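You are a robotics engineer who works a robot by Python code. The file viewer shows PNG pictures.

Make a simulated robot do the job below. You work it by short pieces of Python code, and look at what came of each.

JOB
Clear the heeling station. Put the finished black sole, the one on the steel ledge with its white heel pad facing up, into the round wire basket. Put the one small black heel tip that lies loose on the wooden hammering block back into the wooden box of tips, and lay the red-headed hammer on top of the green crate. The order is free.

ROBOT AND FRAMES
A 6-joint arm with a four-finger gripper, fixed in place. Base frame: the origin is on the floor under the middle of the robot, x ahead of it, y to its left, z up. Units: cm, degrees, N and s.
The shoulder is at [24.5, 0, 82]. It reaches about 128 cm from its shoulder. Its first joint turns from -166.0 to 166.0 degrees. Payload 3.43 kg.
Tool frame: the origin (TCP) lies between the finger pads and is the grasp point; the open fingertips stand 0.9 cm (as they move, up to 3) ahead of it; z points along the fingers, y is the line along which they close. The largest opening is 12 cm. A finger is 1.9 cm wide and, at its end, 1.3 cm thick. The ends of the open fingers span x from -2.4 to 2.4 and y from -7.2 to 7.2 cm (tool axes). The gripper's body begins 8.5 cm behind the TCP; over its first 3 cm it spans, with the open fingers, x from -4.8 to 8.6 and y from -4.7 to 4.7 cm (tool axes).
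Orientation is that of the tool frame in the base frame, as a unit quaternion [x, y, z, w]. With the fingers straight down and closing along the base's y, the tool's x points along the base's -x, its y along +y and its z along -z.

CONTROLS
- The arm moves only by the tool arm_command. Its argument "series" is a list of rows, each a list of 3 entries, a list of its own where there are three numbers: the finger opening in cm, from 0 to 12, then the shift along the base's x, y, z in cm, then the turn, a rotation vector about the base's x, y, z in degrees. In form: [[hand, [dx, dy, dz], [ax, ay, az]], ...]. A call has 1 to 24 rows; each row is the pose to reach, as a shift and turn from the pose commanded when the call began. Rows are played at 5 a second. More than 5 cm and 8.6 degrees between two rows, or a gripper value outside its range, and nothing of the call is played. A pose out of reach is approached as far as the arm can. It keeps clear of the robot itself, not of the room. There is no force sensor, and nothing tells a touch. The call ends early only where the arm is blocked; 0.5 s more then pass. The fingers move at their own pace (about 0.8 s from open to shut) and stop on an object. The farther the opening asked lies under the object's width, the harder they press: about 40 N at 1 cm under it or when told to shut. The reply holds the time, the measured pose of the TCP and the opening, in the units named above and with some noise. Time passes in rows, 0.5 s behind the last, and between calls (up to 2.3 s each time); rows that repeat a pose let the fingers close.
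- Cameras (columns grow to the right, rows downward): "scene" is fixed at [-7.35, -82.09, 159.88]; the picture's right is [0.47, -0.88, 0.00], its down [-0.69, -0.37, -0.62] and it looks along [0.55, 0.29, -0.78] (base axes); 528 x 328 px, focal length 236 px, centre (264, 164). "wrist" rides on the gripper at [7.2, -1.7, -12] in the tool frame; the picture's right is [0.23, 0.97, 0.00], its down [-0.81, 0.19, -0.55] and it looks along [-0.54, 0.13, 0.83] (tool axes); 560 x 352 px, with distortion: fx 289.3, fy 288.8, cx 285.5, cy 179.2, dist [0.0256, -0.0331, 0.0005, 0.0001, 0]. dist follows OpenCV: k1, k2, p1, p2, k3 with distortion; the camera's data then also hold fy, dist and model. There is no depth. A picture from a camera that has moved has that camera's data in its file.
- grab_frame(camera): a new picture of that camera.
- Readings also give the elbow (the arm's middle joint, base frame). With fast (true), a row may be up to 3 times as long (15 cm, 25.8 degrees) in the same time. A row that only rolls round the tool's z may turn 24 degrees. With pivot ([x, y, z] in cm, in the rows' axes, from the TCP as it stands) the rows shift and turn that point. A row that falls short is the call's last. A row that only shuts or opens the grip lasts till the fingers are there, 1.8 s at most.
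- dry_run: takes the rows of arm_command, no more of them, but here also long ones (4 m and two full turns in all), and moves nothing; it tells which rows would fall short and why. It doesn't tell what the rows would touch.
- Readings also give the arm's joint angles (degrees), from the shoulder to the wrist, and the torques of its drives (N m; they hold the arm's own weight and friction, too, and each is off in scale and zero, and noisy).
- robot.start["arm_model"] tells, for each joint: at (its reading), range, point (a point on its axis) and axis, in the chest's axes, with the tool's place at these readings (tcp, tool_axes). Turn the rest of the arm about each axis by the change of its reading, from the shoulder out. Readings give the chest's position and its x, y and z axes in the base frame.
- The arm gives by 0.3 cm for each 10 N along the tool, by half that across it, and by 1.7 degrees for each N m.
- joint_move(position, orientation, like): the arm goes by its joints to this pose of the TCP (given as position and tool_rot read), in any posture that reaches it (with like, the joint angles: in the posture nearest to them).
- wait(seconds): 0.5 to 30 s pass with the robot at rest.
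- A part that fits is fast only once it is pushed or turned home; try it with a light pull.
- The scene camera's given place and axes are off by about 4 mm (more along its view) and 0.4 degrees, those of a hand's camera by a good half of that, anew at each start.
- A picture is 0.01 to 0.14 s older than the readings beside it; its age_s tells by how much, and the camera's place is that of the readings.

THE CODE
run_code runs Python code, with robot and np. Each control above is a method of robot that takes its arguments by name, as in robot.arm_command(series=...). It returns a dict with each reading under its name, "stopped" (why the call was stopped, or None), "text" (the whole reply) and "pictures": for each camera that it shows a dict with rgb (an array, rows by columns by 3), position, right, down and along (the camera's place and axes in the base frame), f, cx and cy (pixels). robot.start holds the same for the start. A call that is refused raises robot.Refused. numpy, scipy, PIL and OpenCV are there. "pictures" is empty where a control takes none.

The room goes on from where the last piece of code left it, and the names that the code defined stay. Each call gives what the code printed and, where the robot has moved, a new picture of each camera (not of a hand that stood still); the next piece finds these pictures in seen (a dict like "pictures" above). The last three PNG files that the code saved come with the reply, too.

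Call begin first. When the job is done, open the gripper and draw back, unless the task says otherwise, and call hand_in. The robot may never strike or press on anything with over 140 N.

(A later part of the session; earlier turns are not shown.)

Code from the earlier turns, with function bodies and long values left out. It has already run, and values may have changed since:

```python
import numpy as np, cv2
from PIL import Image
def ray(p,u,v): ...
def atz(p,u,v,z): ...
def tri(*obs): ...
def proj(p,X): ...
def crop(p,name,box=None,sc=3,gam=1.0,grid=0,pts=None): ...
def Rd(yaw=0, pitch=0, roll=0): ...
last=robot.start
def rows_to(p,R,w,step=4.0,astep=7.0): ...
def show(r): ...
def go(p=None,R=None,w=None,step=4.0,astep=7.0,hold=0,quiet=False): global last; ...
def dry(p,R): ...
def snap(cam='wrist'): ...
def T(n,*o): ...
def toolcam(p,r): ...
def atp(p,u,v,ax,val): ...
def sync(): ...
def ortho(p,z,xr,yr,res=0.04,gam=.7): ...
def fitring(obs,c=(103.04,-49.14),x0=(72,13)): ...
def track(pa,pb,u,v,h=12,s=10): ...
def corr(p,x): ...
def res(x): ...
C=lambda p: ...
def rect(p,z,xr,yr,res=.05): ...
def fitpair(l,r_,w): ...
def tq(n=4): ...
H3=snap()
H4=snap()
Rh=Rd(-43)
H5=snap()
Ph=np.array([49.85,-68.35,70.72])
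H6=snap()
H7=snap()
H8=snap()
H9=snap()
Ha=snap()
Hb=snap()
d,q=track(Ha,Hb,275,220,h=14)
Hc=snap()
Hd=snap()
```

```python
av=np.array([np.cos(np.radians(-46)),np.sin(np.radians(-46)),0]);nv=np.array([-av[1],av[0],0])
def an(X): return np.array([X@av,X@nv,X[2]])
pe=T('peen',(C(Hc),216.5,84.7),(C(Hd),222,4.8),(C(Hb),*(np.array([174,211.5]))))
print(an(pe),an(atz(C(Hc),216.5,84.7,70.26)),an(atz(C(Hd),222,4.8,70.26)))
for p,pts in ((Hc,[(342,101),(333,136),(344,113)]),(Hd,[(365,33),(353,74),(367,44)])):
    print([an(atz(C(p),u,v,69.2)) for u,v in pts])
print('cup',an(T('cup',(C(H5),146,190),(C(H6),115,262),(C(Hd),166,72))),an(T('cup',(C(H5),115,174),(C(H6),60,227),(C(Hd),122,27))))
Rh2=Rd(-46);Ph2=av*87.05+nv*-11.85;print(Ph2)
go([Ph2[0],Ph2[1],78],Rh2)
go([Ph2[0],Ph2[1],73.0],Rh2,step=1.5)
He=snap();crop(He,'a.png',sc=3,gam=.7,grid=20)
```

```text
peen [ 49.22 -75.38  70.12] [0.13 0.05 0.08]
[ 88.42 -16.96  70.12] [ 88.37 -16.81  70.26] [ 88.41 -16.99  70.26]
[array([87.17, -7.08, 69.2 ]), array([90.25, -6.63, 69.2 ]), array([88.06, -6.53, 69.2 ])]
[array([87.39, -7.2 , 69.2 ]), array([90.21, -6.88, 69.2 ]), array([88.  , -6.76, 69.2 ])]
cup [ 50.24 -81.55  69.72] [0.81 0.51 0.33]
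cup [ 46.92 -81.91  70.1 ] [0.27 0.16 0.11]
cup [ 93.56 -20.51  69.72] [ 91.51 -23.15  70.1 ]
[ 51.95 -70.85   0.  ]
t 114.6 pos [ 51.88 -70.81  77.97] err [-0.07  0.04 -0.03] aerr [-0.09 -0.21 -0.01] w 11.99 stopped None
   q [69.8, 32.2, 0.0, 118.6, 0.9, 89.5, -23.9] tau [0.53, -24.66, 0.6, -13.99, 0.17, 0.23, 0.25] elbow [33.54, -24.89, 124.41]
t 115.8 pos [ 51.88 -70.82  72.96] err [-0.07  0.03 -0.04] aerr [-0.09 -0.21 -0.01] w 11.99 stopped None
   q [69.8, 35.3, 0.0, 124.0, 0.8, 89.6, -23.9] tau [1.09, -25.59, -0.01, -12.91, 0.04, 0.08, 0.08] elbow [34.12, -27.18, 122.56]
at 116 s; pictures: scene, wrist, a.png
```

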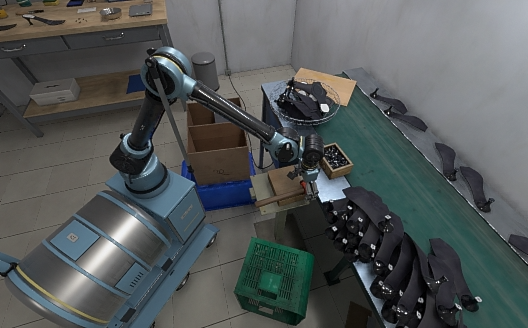

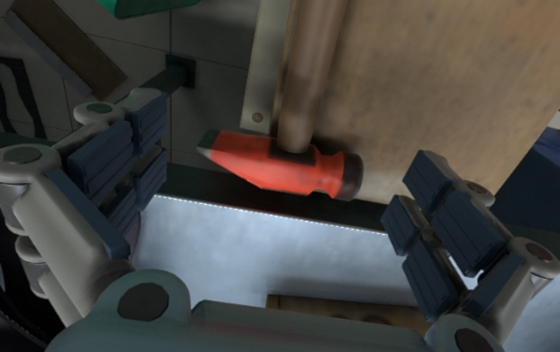

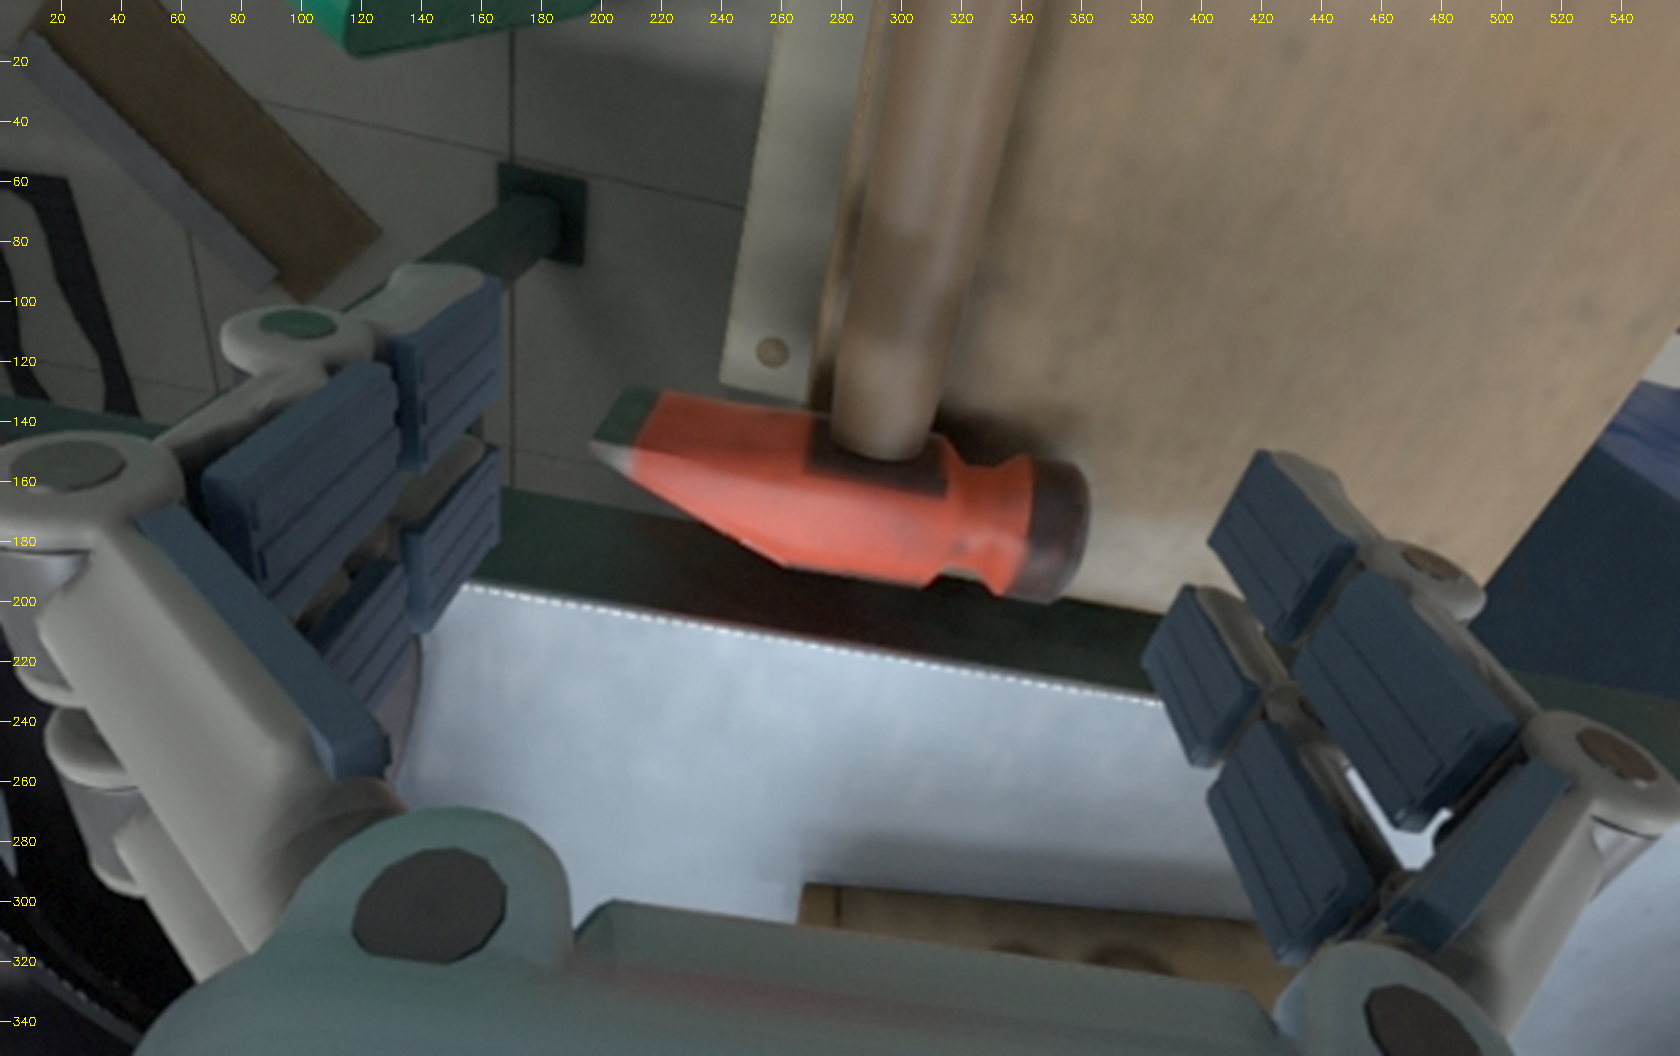

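```python
Ph2[2]=69.65
go(Ph2+[0,0,1],step=1.2)
go(Ph2,step=.5)
Hf=snap();crop(Hf,'a.png',sc=3,gam=.7,grid=20)
go(w=10.9,hold=2)
Hg=snap();crop(Hg,'b.png',sc=3,gam=.7,grid=20)
```

```text
t 116.6 pos [ 52.   -70.71  70.57] err [ 0.05  0.14 -0.08] aerr [-0.09 -0.21 -0.01] w 11.99 stopped None
   q [69.8, 36.8, 0.0, 126.5, 0.8, 89.6, -23.9] tau [0.7, -26.2, 0.33, -13.14, 0.02, 0.05, 0.16] elbow [34.94, -28.04, 121.9]
t 117.5 pos [ 51.81 -70.92  69.74] err [-0.14 -0.07  0.09] aerr [-0.04 -0.11 -0.01] w 11.99 stopped None
   q [69.8, 37.6, 0.0, 127.4, 0.8, 89.6, -23.9] tau [0.56, -26.46, -0.02, -12.31, 0.08, 0.2, 0.03] elbow [34.74, -28.71, 121.56]
t 118.4 pos [ 51.91 -70.89  69.71] err [-0.04 -0.04  0.06] aerr [-0.04 -0.11 -0.01] w 10.88 stopped None
   q [69.8, 37.5, 0.0, 127.4, 0.8, 89.6, -23.9] tau [0.06, -26.02, 0.38, -12.37, 0.2, 0.19, 0.15] elbow [34.74, -28.71, 121.56]
at 118 s; pictures: scene, wrist, a.png, b.png
```

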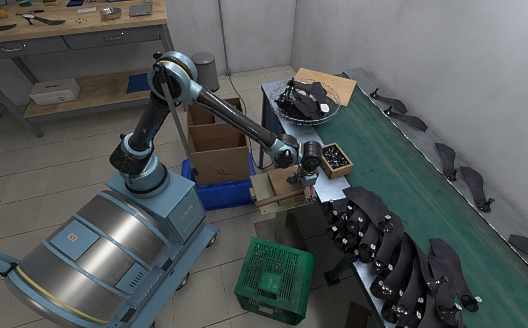

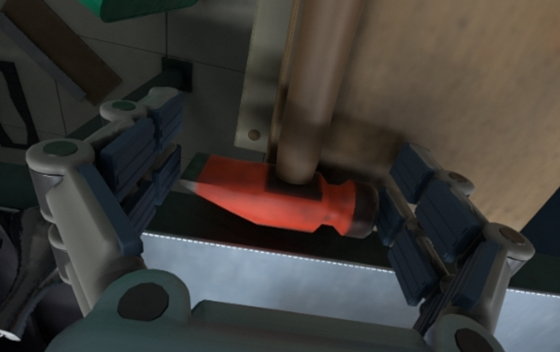

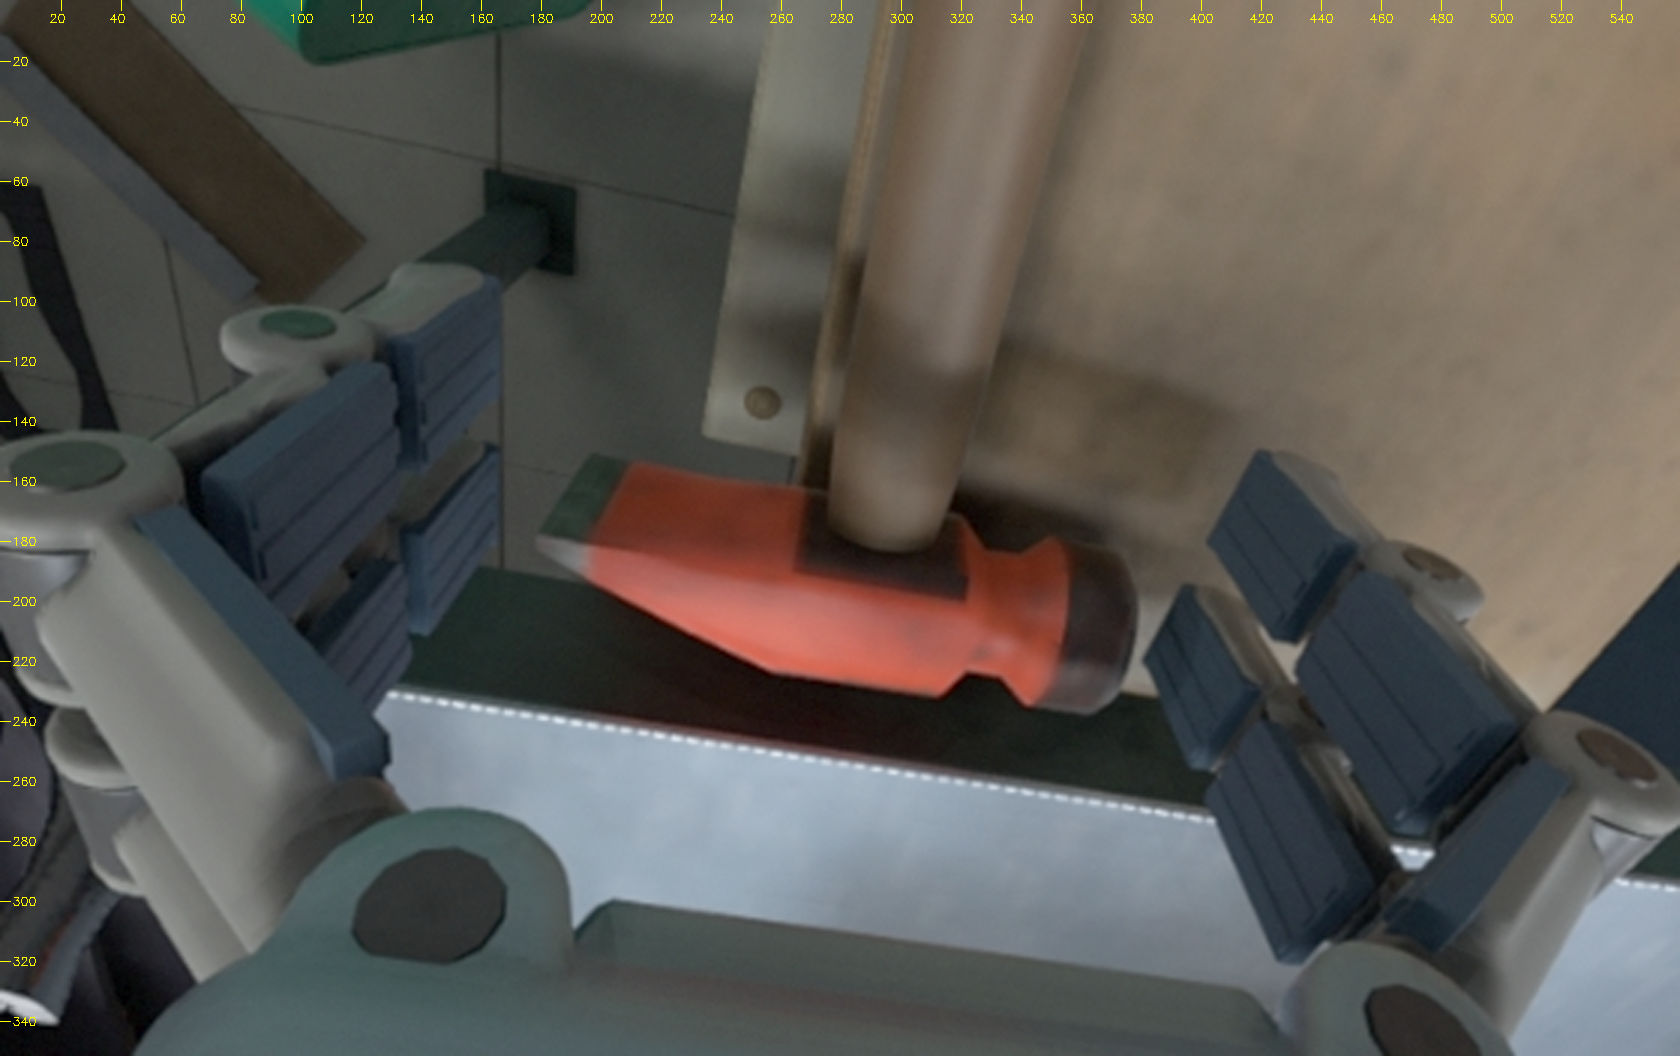

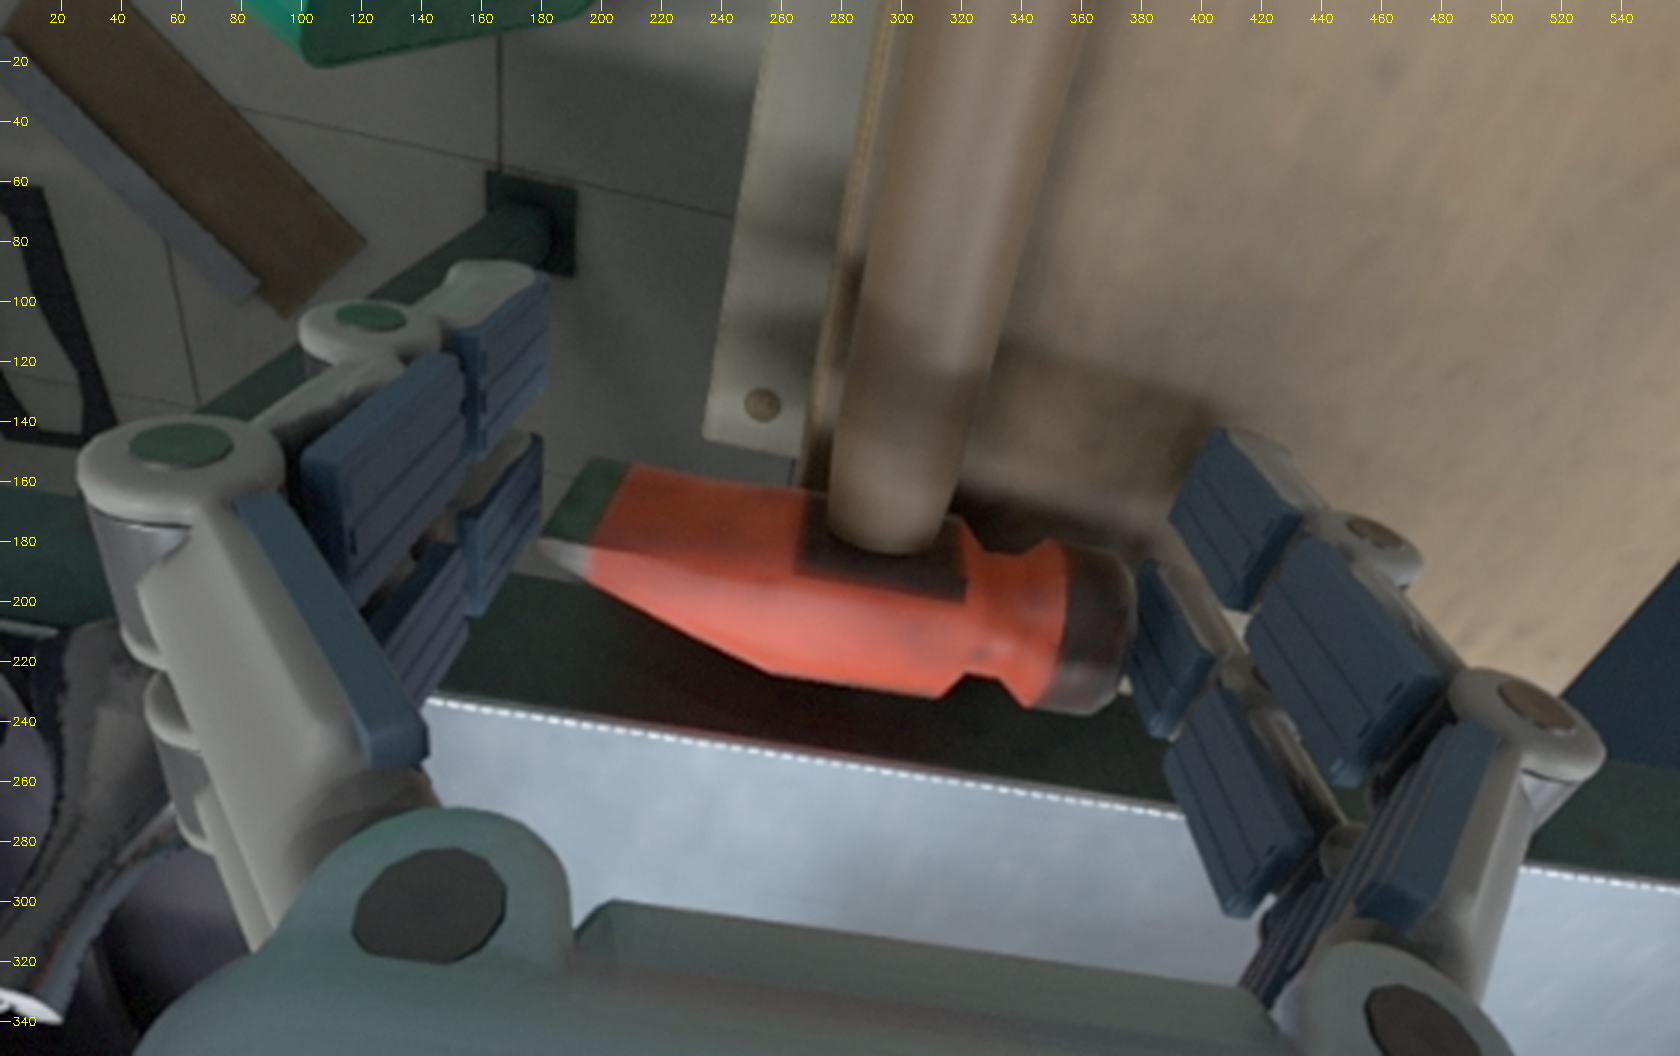

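```python
go(w=10.2,hold=2)
go(w=8.5,hold=3)
Hh=snap();crop(Hh,'a.png',sc=2,gam=.7,grid=20)
assert last['width']>9.7
go(Ph2+[0,0,1.0],step=.35,hold=3)
Hi=snap();crop(Hi,'b.png',sc=2,gam=.7,grid=20)
print(track(Hh,Hi,295,188,h=14),track(Hh,Hi,345,205,h=14),track(Hh,Hi,200,175,h=12))
crop(snap('scene'),'c.png',box=(240,150,330,225),sc=9,gam=.8,grid=20)
```

```text
t 119.4 pos [ 52.04 -70.8   69.64] err [ 0.09  0.05 -0.01] aerr [-0.04 -0.11 -0.01] w 10.2 stopped None
   q [69.7, 37.5, 0.0, 127.4, 0.7, 89.6, -23.8] tau [0.81, -26.38, -0.03, -12.42, 0.09, 0.09, 0.14] elbow [34.74, -28.71, 121.56]
t 120.6 pos [ 52.04 -70.82  69.63] err [ 0.09  0.03 -0.02] aerr [-0.15 -0.06 -0.01] w 10.04 stopped None
   q [69.7, 37.5, 0.0, 127.4, 0.7, 89.6, -23.8] tau [0.87, -24.81, 0.31, -11.32, -0.17, -0.1, 0.23] elbow [34.74, -28.71, 121.56]
t 121.9 pos [ 51.88 -70.79  70.73] err [-0.07  0.06  0.08] aerr [-0.06  0.15  0.1 ] w 10.04 stopped None
   q [69.7, 36.8, 0.0, 126.3, 0.6, 89.6, -23.8] tau [1.19, -26.75, -0.28, -13.49, 0.21, 0.17, 0.11] elbow [34.88, -27.79, 121.69]
(array([0., 0.]), 1.0) (array([0., 0.]), 1.0) (array([0., 0.]), 1.0)
at 122 s; pictures: scene, wrist, a.png, b.png, c.png
```

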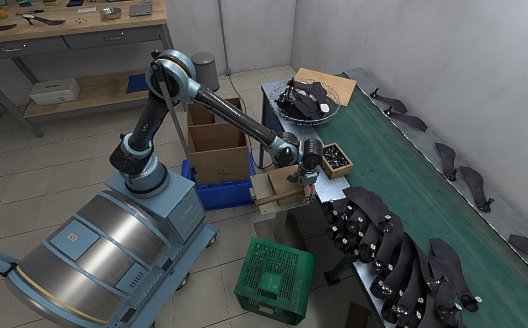

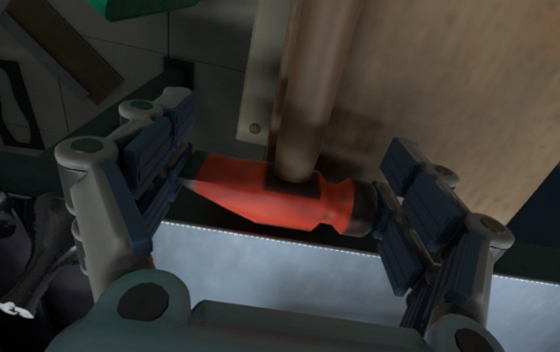

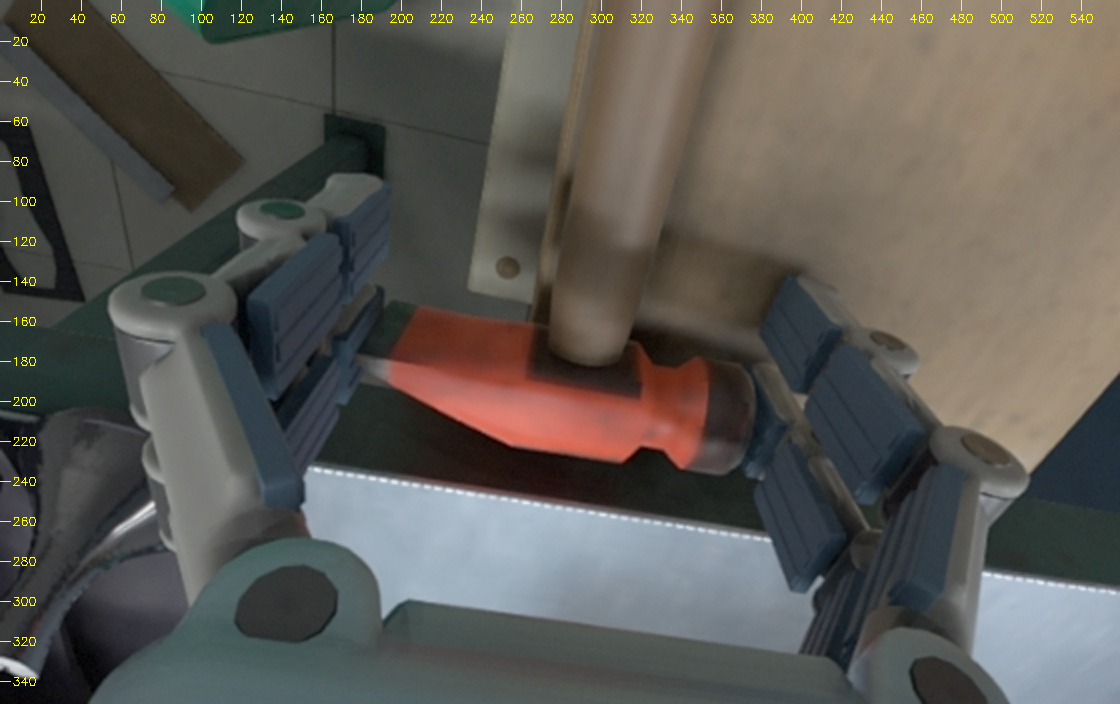

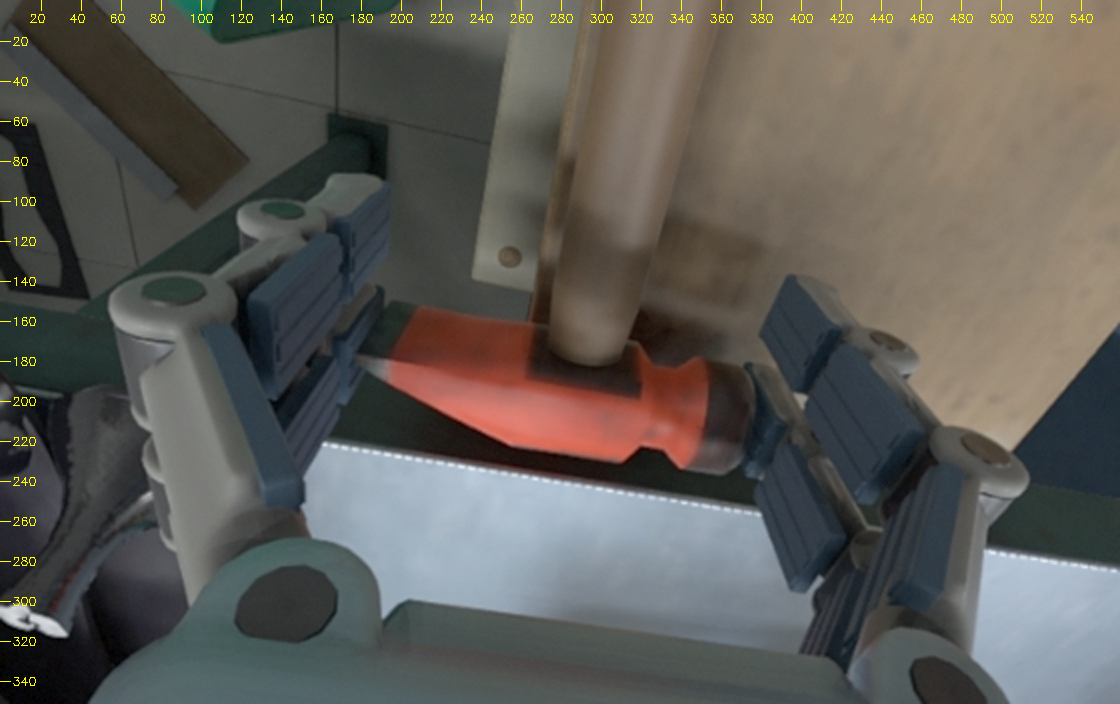

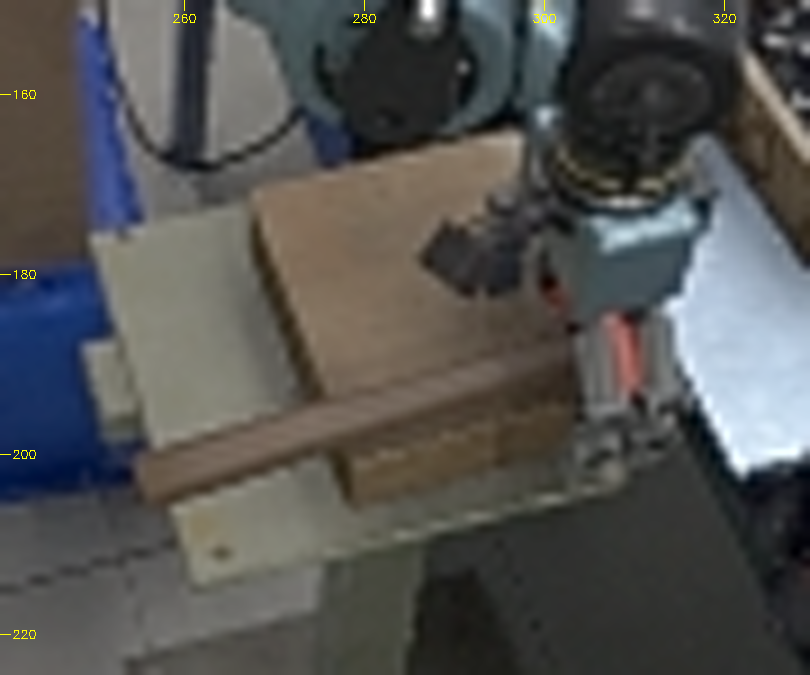

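```python
go(Ph2+[0,0,4],step=1,hold=4)
Hj=snap();d,q=track(Hh,Hj,295,188,h=14);print(d,q,track(Hh,Hj,345,205,h=14))
assert np.abs(d).max()<1
Rc=Rd(-41);Pc=np.array([26.9,-78.0,49.0])
dry(Pc,Rc)
go([Pc[0],Pc[1],73.6],Rc,step=1.5)
Hk=snap();d,q=track(Hh,Hk,295,188,h=14);print(d,q)
crop(snap('scene'),'c.png',box=(210,170,340,328),sc=6,gam=.8,grid=20)
```

```text
t 123.4 pos [ 51.92 -70.91  73.71] err [-0.03 -0.06  0.06] aerr [-0.06  0.15  0.1 ] w 10.04 stopped None
   q [69.8, 34.9, 0.0, 123.1, 0.6, 89.6, -23.9] tau [0.86, -26.25, 0.73, -13.94, 0.11, 0.09, 0.13] elbow [34.46, -26.66, 122.9]
[-0.25  0.  ] 1.0 (array([0., 0.]), 1.0)
every row is in reach
t 127.5 pos [ 26.84 -78.08  73.71] err [-0.06 -0.08  0.11] aerr [ 0.07 -0.15 -0.22] w 10.04 stopped None
   q [89.3, 37.7, 0.0, 121.6, 1.0, 90.1, -48.2] tau [0.4, -26.96, 0.28, -15.29, 0.13, 0.04, 0.21] elbow [24.74, -30.23, 121.44]
[-0.25 -0.25] 0.99
at 127 s; pictures: scene, wrist, c.png
```

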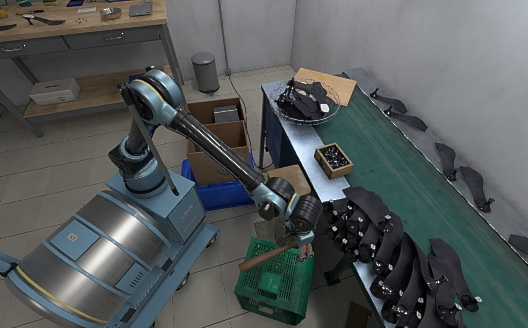

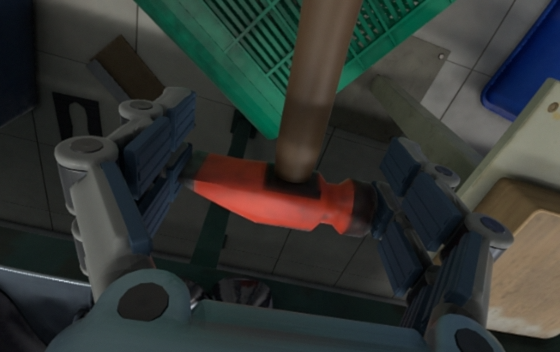

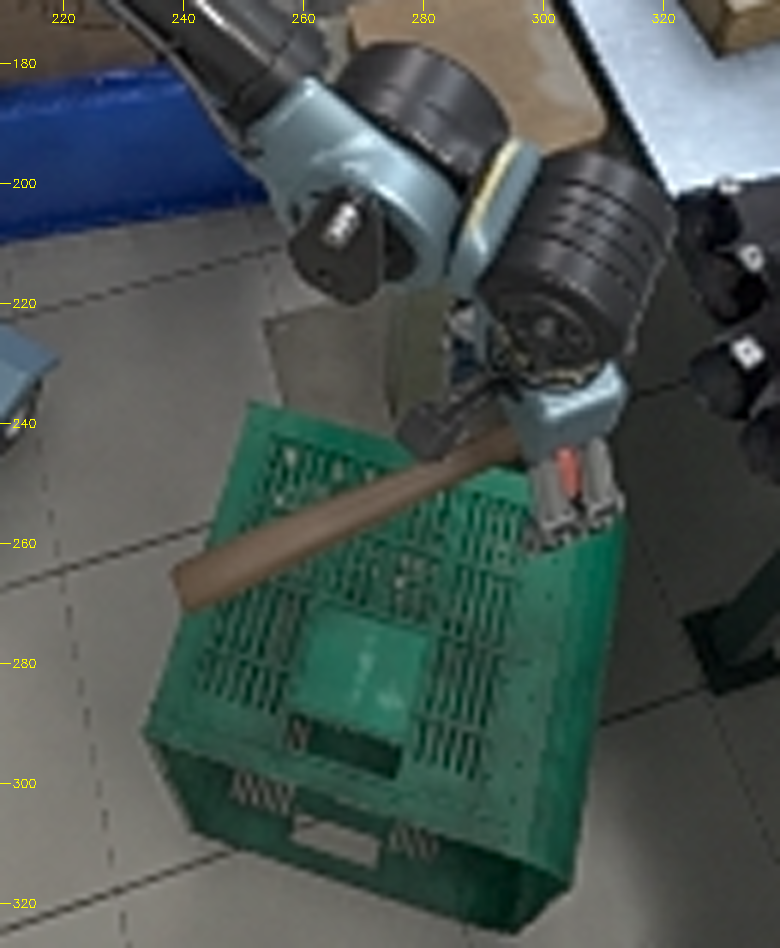

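```python
go([Pc[0],Pc[1],60],Rc,step=1.7);Hl=snap()
go([Pc[0],Pc[1],52.5],Rc,step=1.3);Hm=snap()
print(track(Hh,Hm,295,188,h=14))
for z in np.arange(46,48.1,.25):
    ims=[rect(C(p),z,(25,31),(-72,-66)) for p in (H3,H4,Hl,Hm)]
    M=np.corrcoef([i.ravel() for i in ims]);print('%.2f'%z,M[0,1:],M[1,2:],M[2,3])
crop(Hm,'a.png',sc=3,gam=.8,grid=20)
crop(snap('scene'),'c.png',box=(210,170,340,328),sc=6,gam=.8,grid=20)
```

```text
t 129.7 pos [ 26.8  -77.94  60.12] err [-0.1   0.06  0.12] aerr [ 0.07 -0.15 -0.22] w 10.04 stopped None
   q [89.2, 47.2, 0.0, 134.7, 1.0, 90.1, -48.1] tau [0.68, -29.85, -0.14, -12.66, 0.21, 0.25, 0.11] elbow [25.04, -36.83, 115.7]
t 131.9 pos [ 26.96 -77.95  52.54] err [0.06 0.05 0.04] aerr [ 0.07 -0.15 -0.22] w 10.04 stopped None
   q [89.1, 53.7, 0.0, 140.9, 1.0, 90.1, -48.0] tau [1.11, -30.41, -0.3, -11.57, 0.0, 0.12, 0.2] elbow [24.98, -39.85, 111.38]
(array([ 0.  , -0.25]), 0.99)
46.00 [0.08 0.09 0.04] [0.31 0.41] 0.17223338107381922
46.25 [0.34 0.11 0.2 ] [0.32 0.48] 0.23613987224800584
46.50 [0.56 0.17 0.25] [0.31 0.52] 0.3065900389573796
46.75 [0.71 0.2  0.24] [0.28 0.52] 0.38835478095248
47.00 [0.74 0.13 0.17] [0.24 0.46] 0.48105780722923835
47.25 [ 0.65 -0.01  0.01] [0.2  0.36] 0.5598358715990635
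47.50 [ 0.43 -0.09 -0.14] [0.15 0.23] 0.6123173989222731
47.75 [ 0.14 -0.05 -0.12] [0.1  0.11] 0.6539757296201981
48.00 [-0.16  0.04  0.04] [0.06 0.02] 0.6601707087822135
at 132 s; pictures: scene, wrist, a.png, c.png
```

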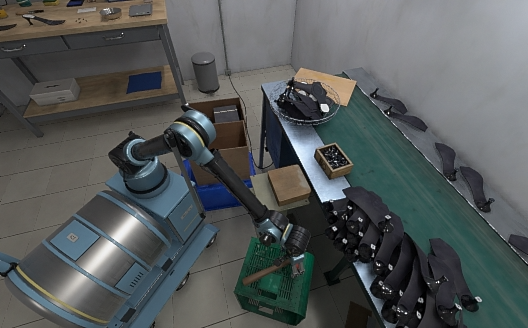

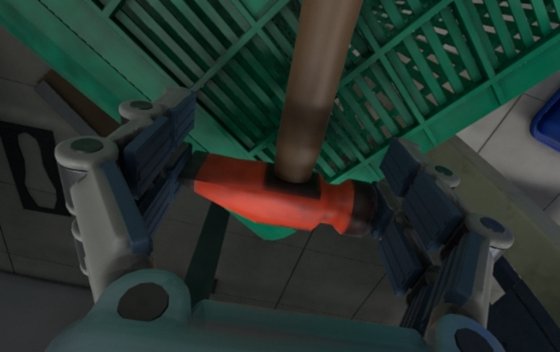

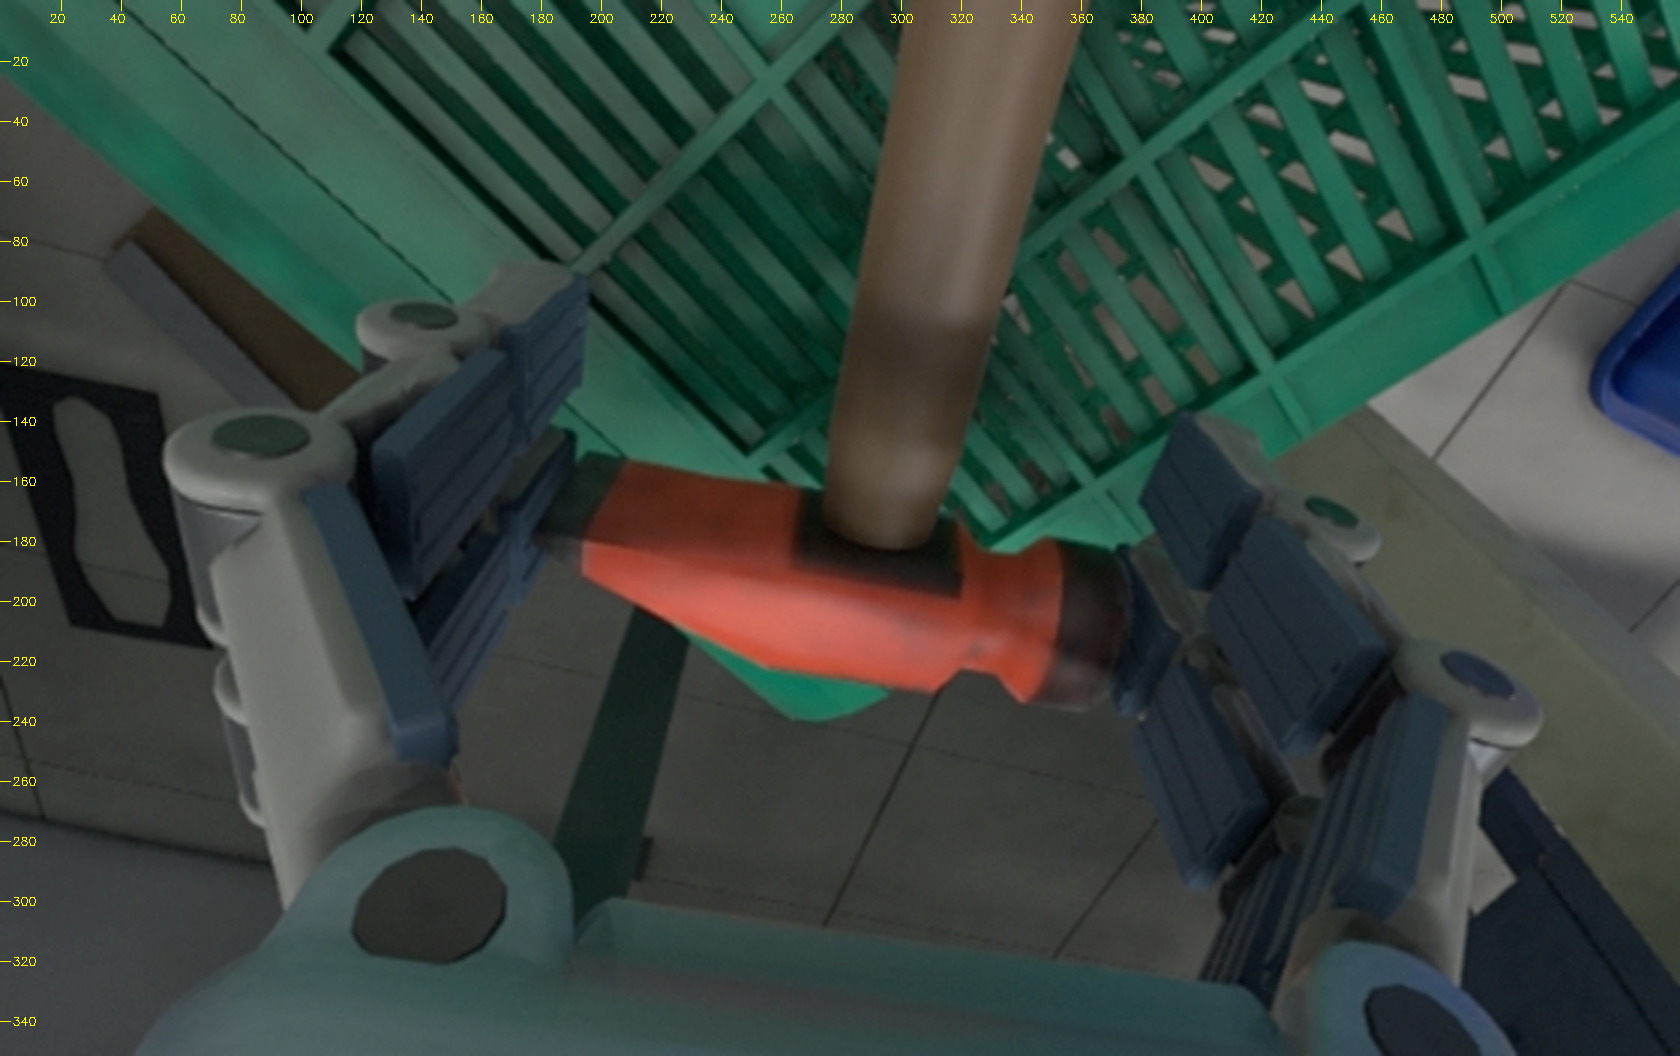

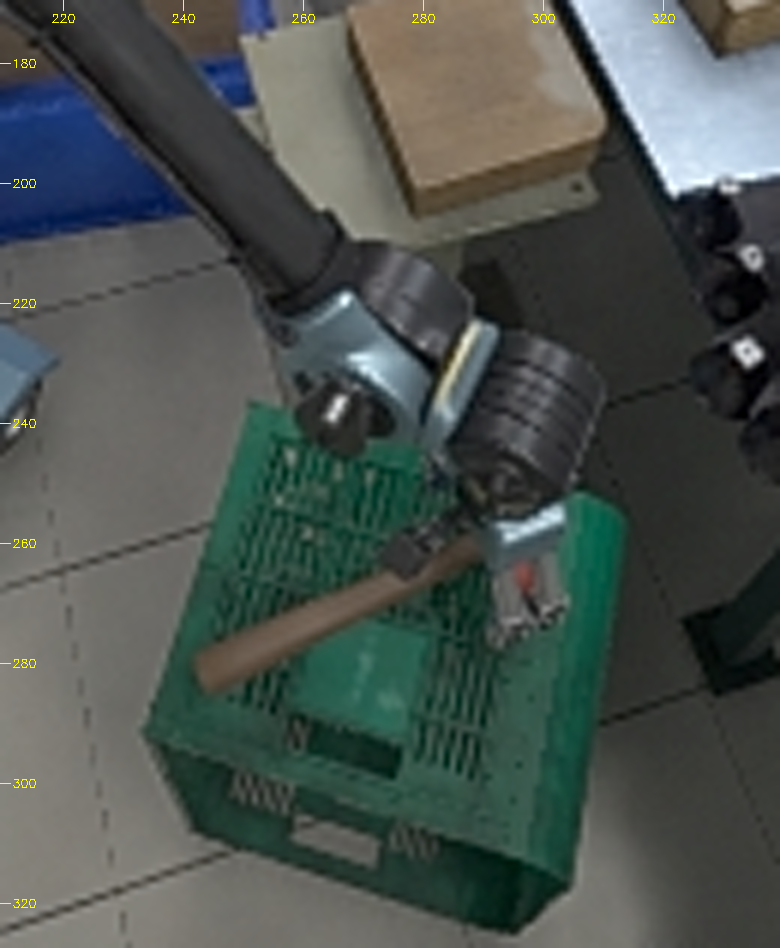

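```python
go([Pc[0],Pc[1],50.4],Rc,step=.7)
prev=snap()
for z in np.arange(50.1,48.3,-.25):
    r=go([Pc[0],Pc[1],z],Rc,quiet=True);p=snap()
    print('%.2f'%z,r['position'],r['joint torques'],track(Hh,p,295,188,h=14)[0],track(prev,p,400,110,h=16)[0]);prev=p
    if r['joint torques'][1]>-27.3 or r['position'][2]-z>.33: break
crop(p,'a.png',sc=3,gam=.8,grid=20)
crop(snap('scene'),'c.png',box=(210,170,340,328),sc=6,gam=.8,grid=20)
```

```text
t 133.1 pos [ 26.77 -77.89  50.31] err [-0.13  0.11 -0.09] aerr [ 0.07 -0.15 -0.22] w 10.04 stopped None
   q [89.1, 55.6, 0.0, 142.6, 1.0, 90.0, -48.0] tau [1.38, -30.86, -0.01, -10.61, 0.1, 0.05, 0.07] elbow [25.34, -41.5, 109.88]
50.10 [26.9, -77.93, 50.1] [0.49, -30.68, 0.45, -10.46, 0.15, 0.12, 0.17] [ 0.   -0.25] [0.   0.75]
49.85 [26.9, -77.93, 49.81] [0.86, -31.36, 0.43, -10.92, 0.24, 0.01, 0.01] [ 0.   -0.25] [1.75 1.  ]
49.60 [26.93, -77.99, 49.69] [0.97, -31.1, -0.03, -11.2, 0.03, 0.15, 0.1] [-0.25 -0.25] [0. 1.]
49.35 [27.01, -78.08, 49.48] [0.67, -30.64, 1.02, -10.03, 0.28, -0.13, 0.02] [ 0.   -0.25] [1.5 1. ]
49.10 [26.99, -78.12, 49.44] [1.39, -28.69, 0.06, -8.69, 0.09, 0.03, 0.24] [-0.25 -0.25] [1.   0.25]
at 136 s; pictures: scene, wrist, a.png, c.png
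```

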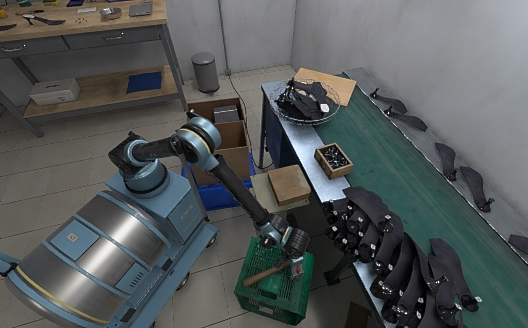

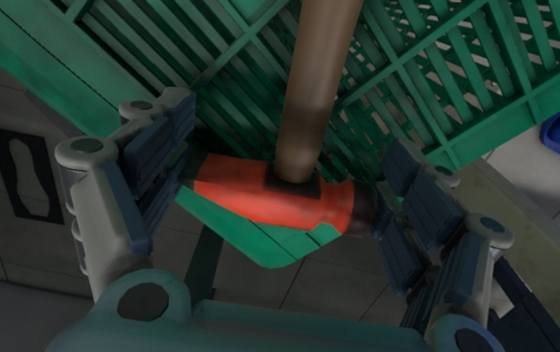

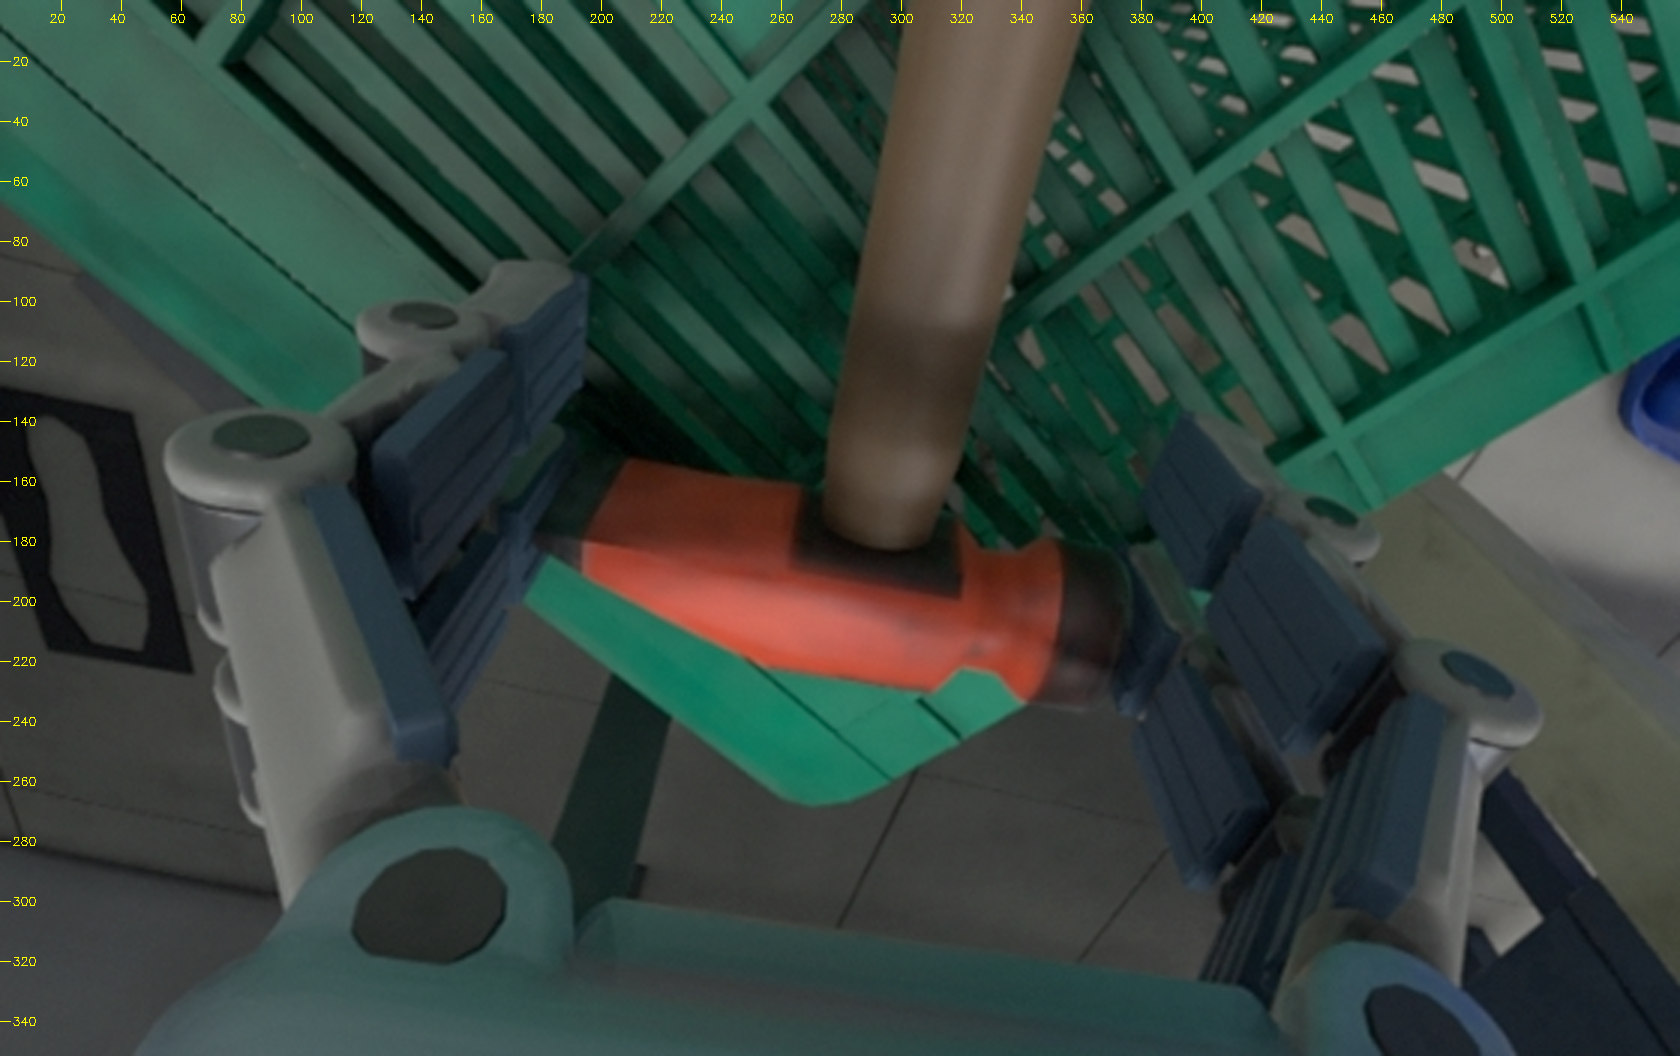

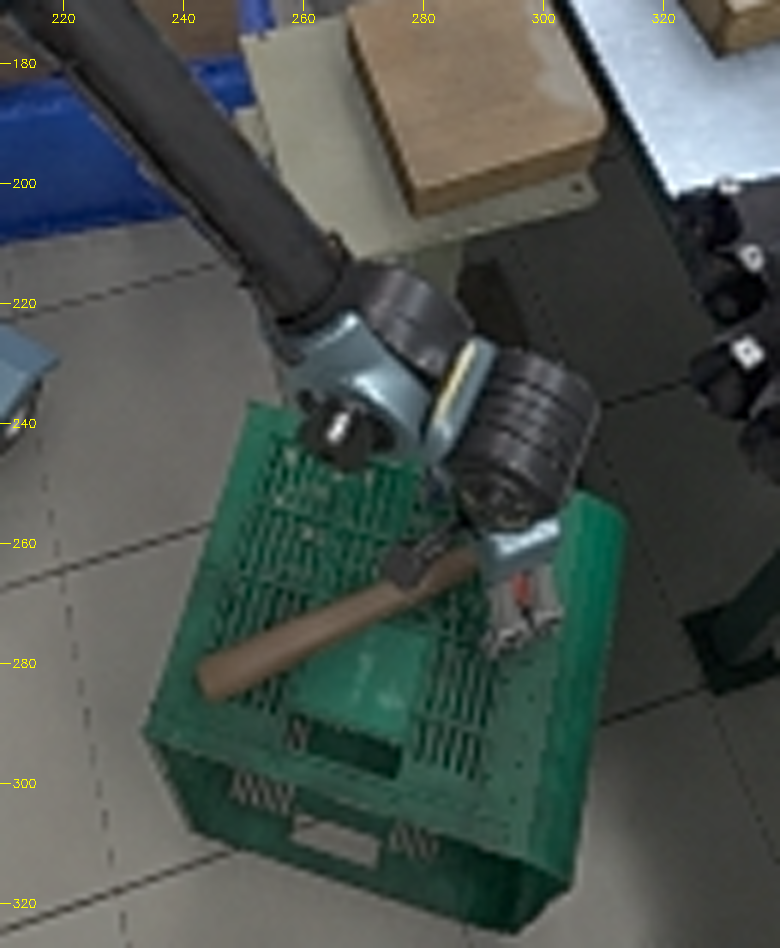

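```python
go([Pc[0],Pc[1],49.35],Rc,quiet=True)
go(w=10.6,hold=3)
go(w=12,hold=3)
Hn=snap();print(track(Hh,Hn,295,188,h=14))
go([Pc[0],Pc[1],54],Rc,step=1.2)
go([Pc[0],Pc[1],72],Rc,step=3)
go([13,-71,76],Rd(-20))
Ho=snap();crop(Ho,'a.png',sc=3,gam=.8,grid=20)
```

```text
t 137.4 pos [ 26.89 -78.04  49.53] err [-0.01 -0.04  0.18] aerr [ 0.11 -0.04 -0.11] w 10.57 stopped None
   q [89.0, 56.5, 0.0, 143.2, 0.9, 90.0, -47.9] tau [0.7, -29.42, 0.12, -9.32, 0.11, 0.08, 0.04] elbow [25.22, -41.61, 109.42]
t 138.6 pos [ 26.86 -78.08  49.58] err [-0.04 -0.08  0.23] aerr [ 0.11 -0.04 -0.11] w 11.96 stopped None
   q [89.0, 56.5, 0.0, 143.1, 0.8, 90.0, -47.9] tau [1.15, -29.86, 0.24, -10.12, 0.08, 0.06, 0.16] elbow [25.07, -41.64, 109.32]
(array([ 0.5 , -2.25]), 0.99)
t 139.9 pos [ 26.84 -77.92  54.11] err [-0.06  0.08  0.11] aerr [ 0.11 -0.04 -0.11] w 11.96 stopped None
   q [89.0, 52.3, 0.0, 139.7, 0.8, 90.0, -47.9] tau [1.85, -28.75, -0.51, -10.65, 0.18, -0.1, 0.06] elbow [25.27, -39.67, 112.66]
t 141.6 pos [ 27.04 -77.93  72.04] err [0.14 0.07 0.04] aerr [ 0.11 -0.04 -0.11] w 11.96 stopped None
   q [89.2, 38.6, 0.0, 123.3, 0.8, 90.0, -48.1] tau [1.15, -26.58, 0.17, -12.88, 0.26, -0.08, 0.12] elbow [24.97, -30.88, 121.25]
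t 143.2 pos [ 12.93 -70.89  76.13] err [-0.07  0.11  0.13] aerr [ 0.21 -0.15 -0.04] w 11.96 stopped None
   q [100.3, 30.6, 0.0, 123.3, 0.9, 90.5, -80.2] tau [0.51, -23.52, 0.32, -12.61, 0.11, 0.18, 0.15] elbow [19.9, -25.13, 124.82]
at 143 s; pictures: scene, wrist, a.png
```

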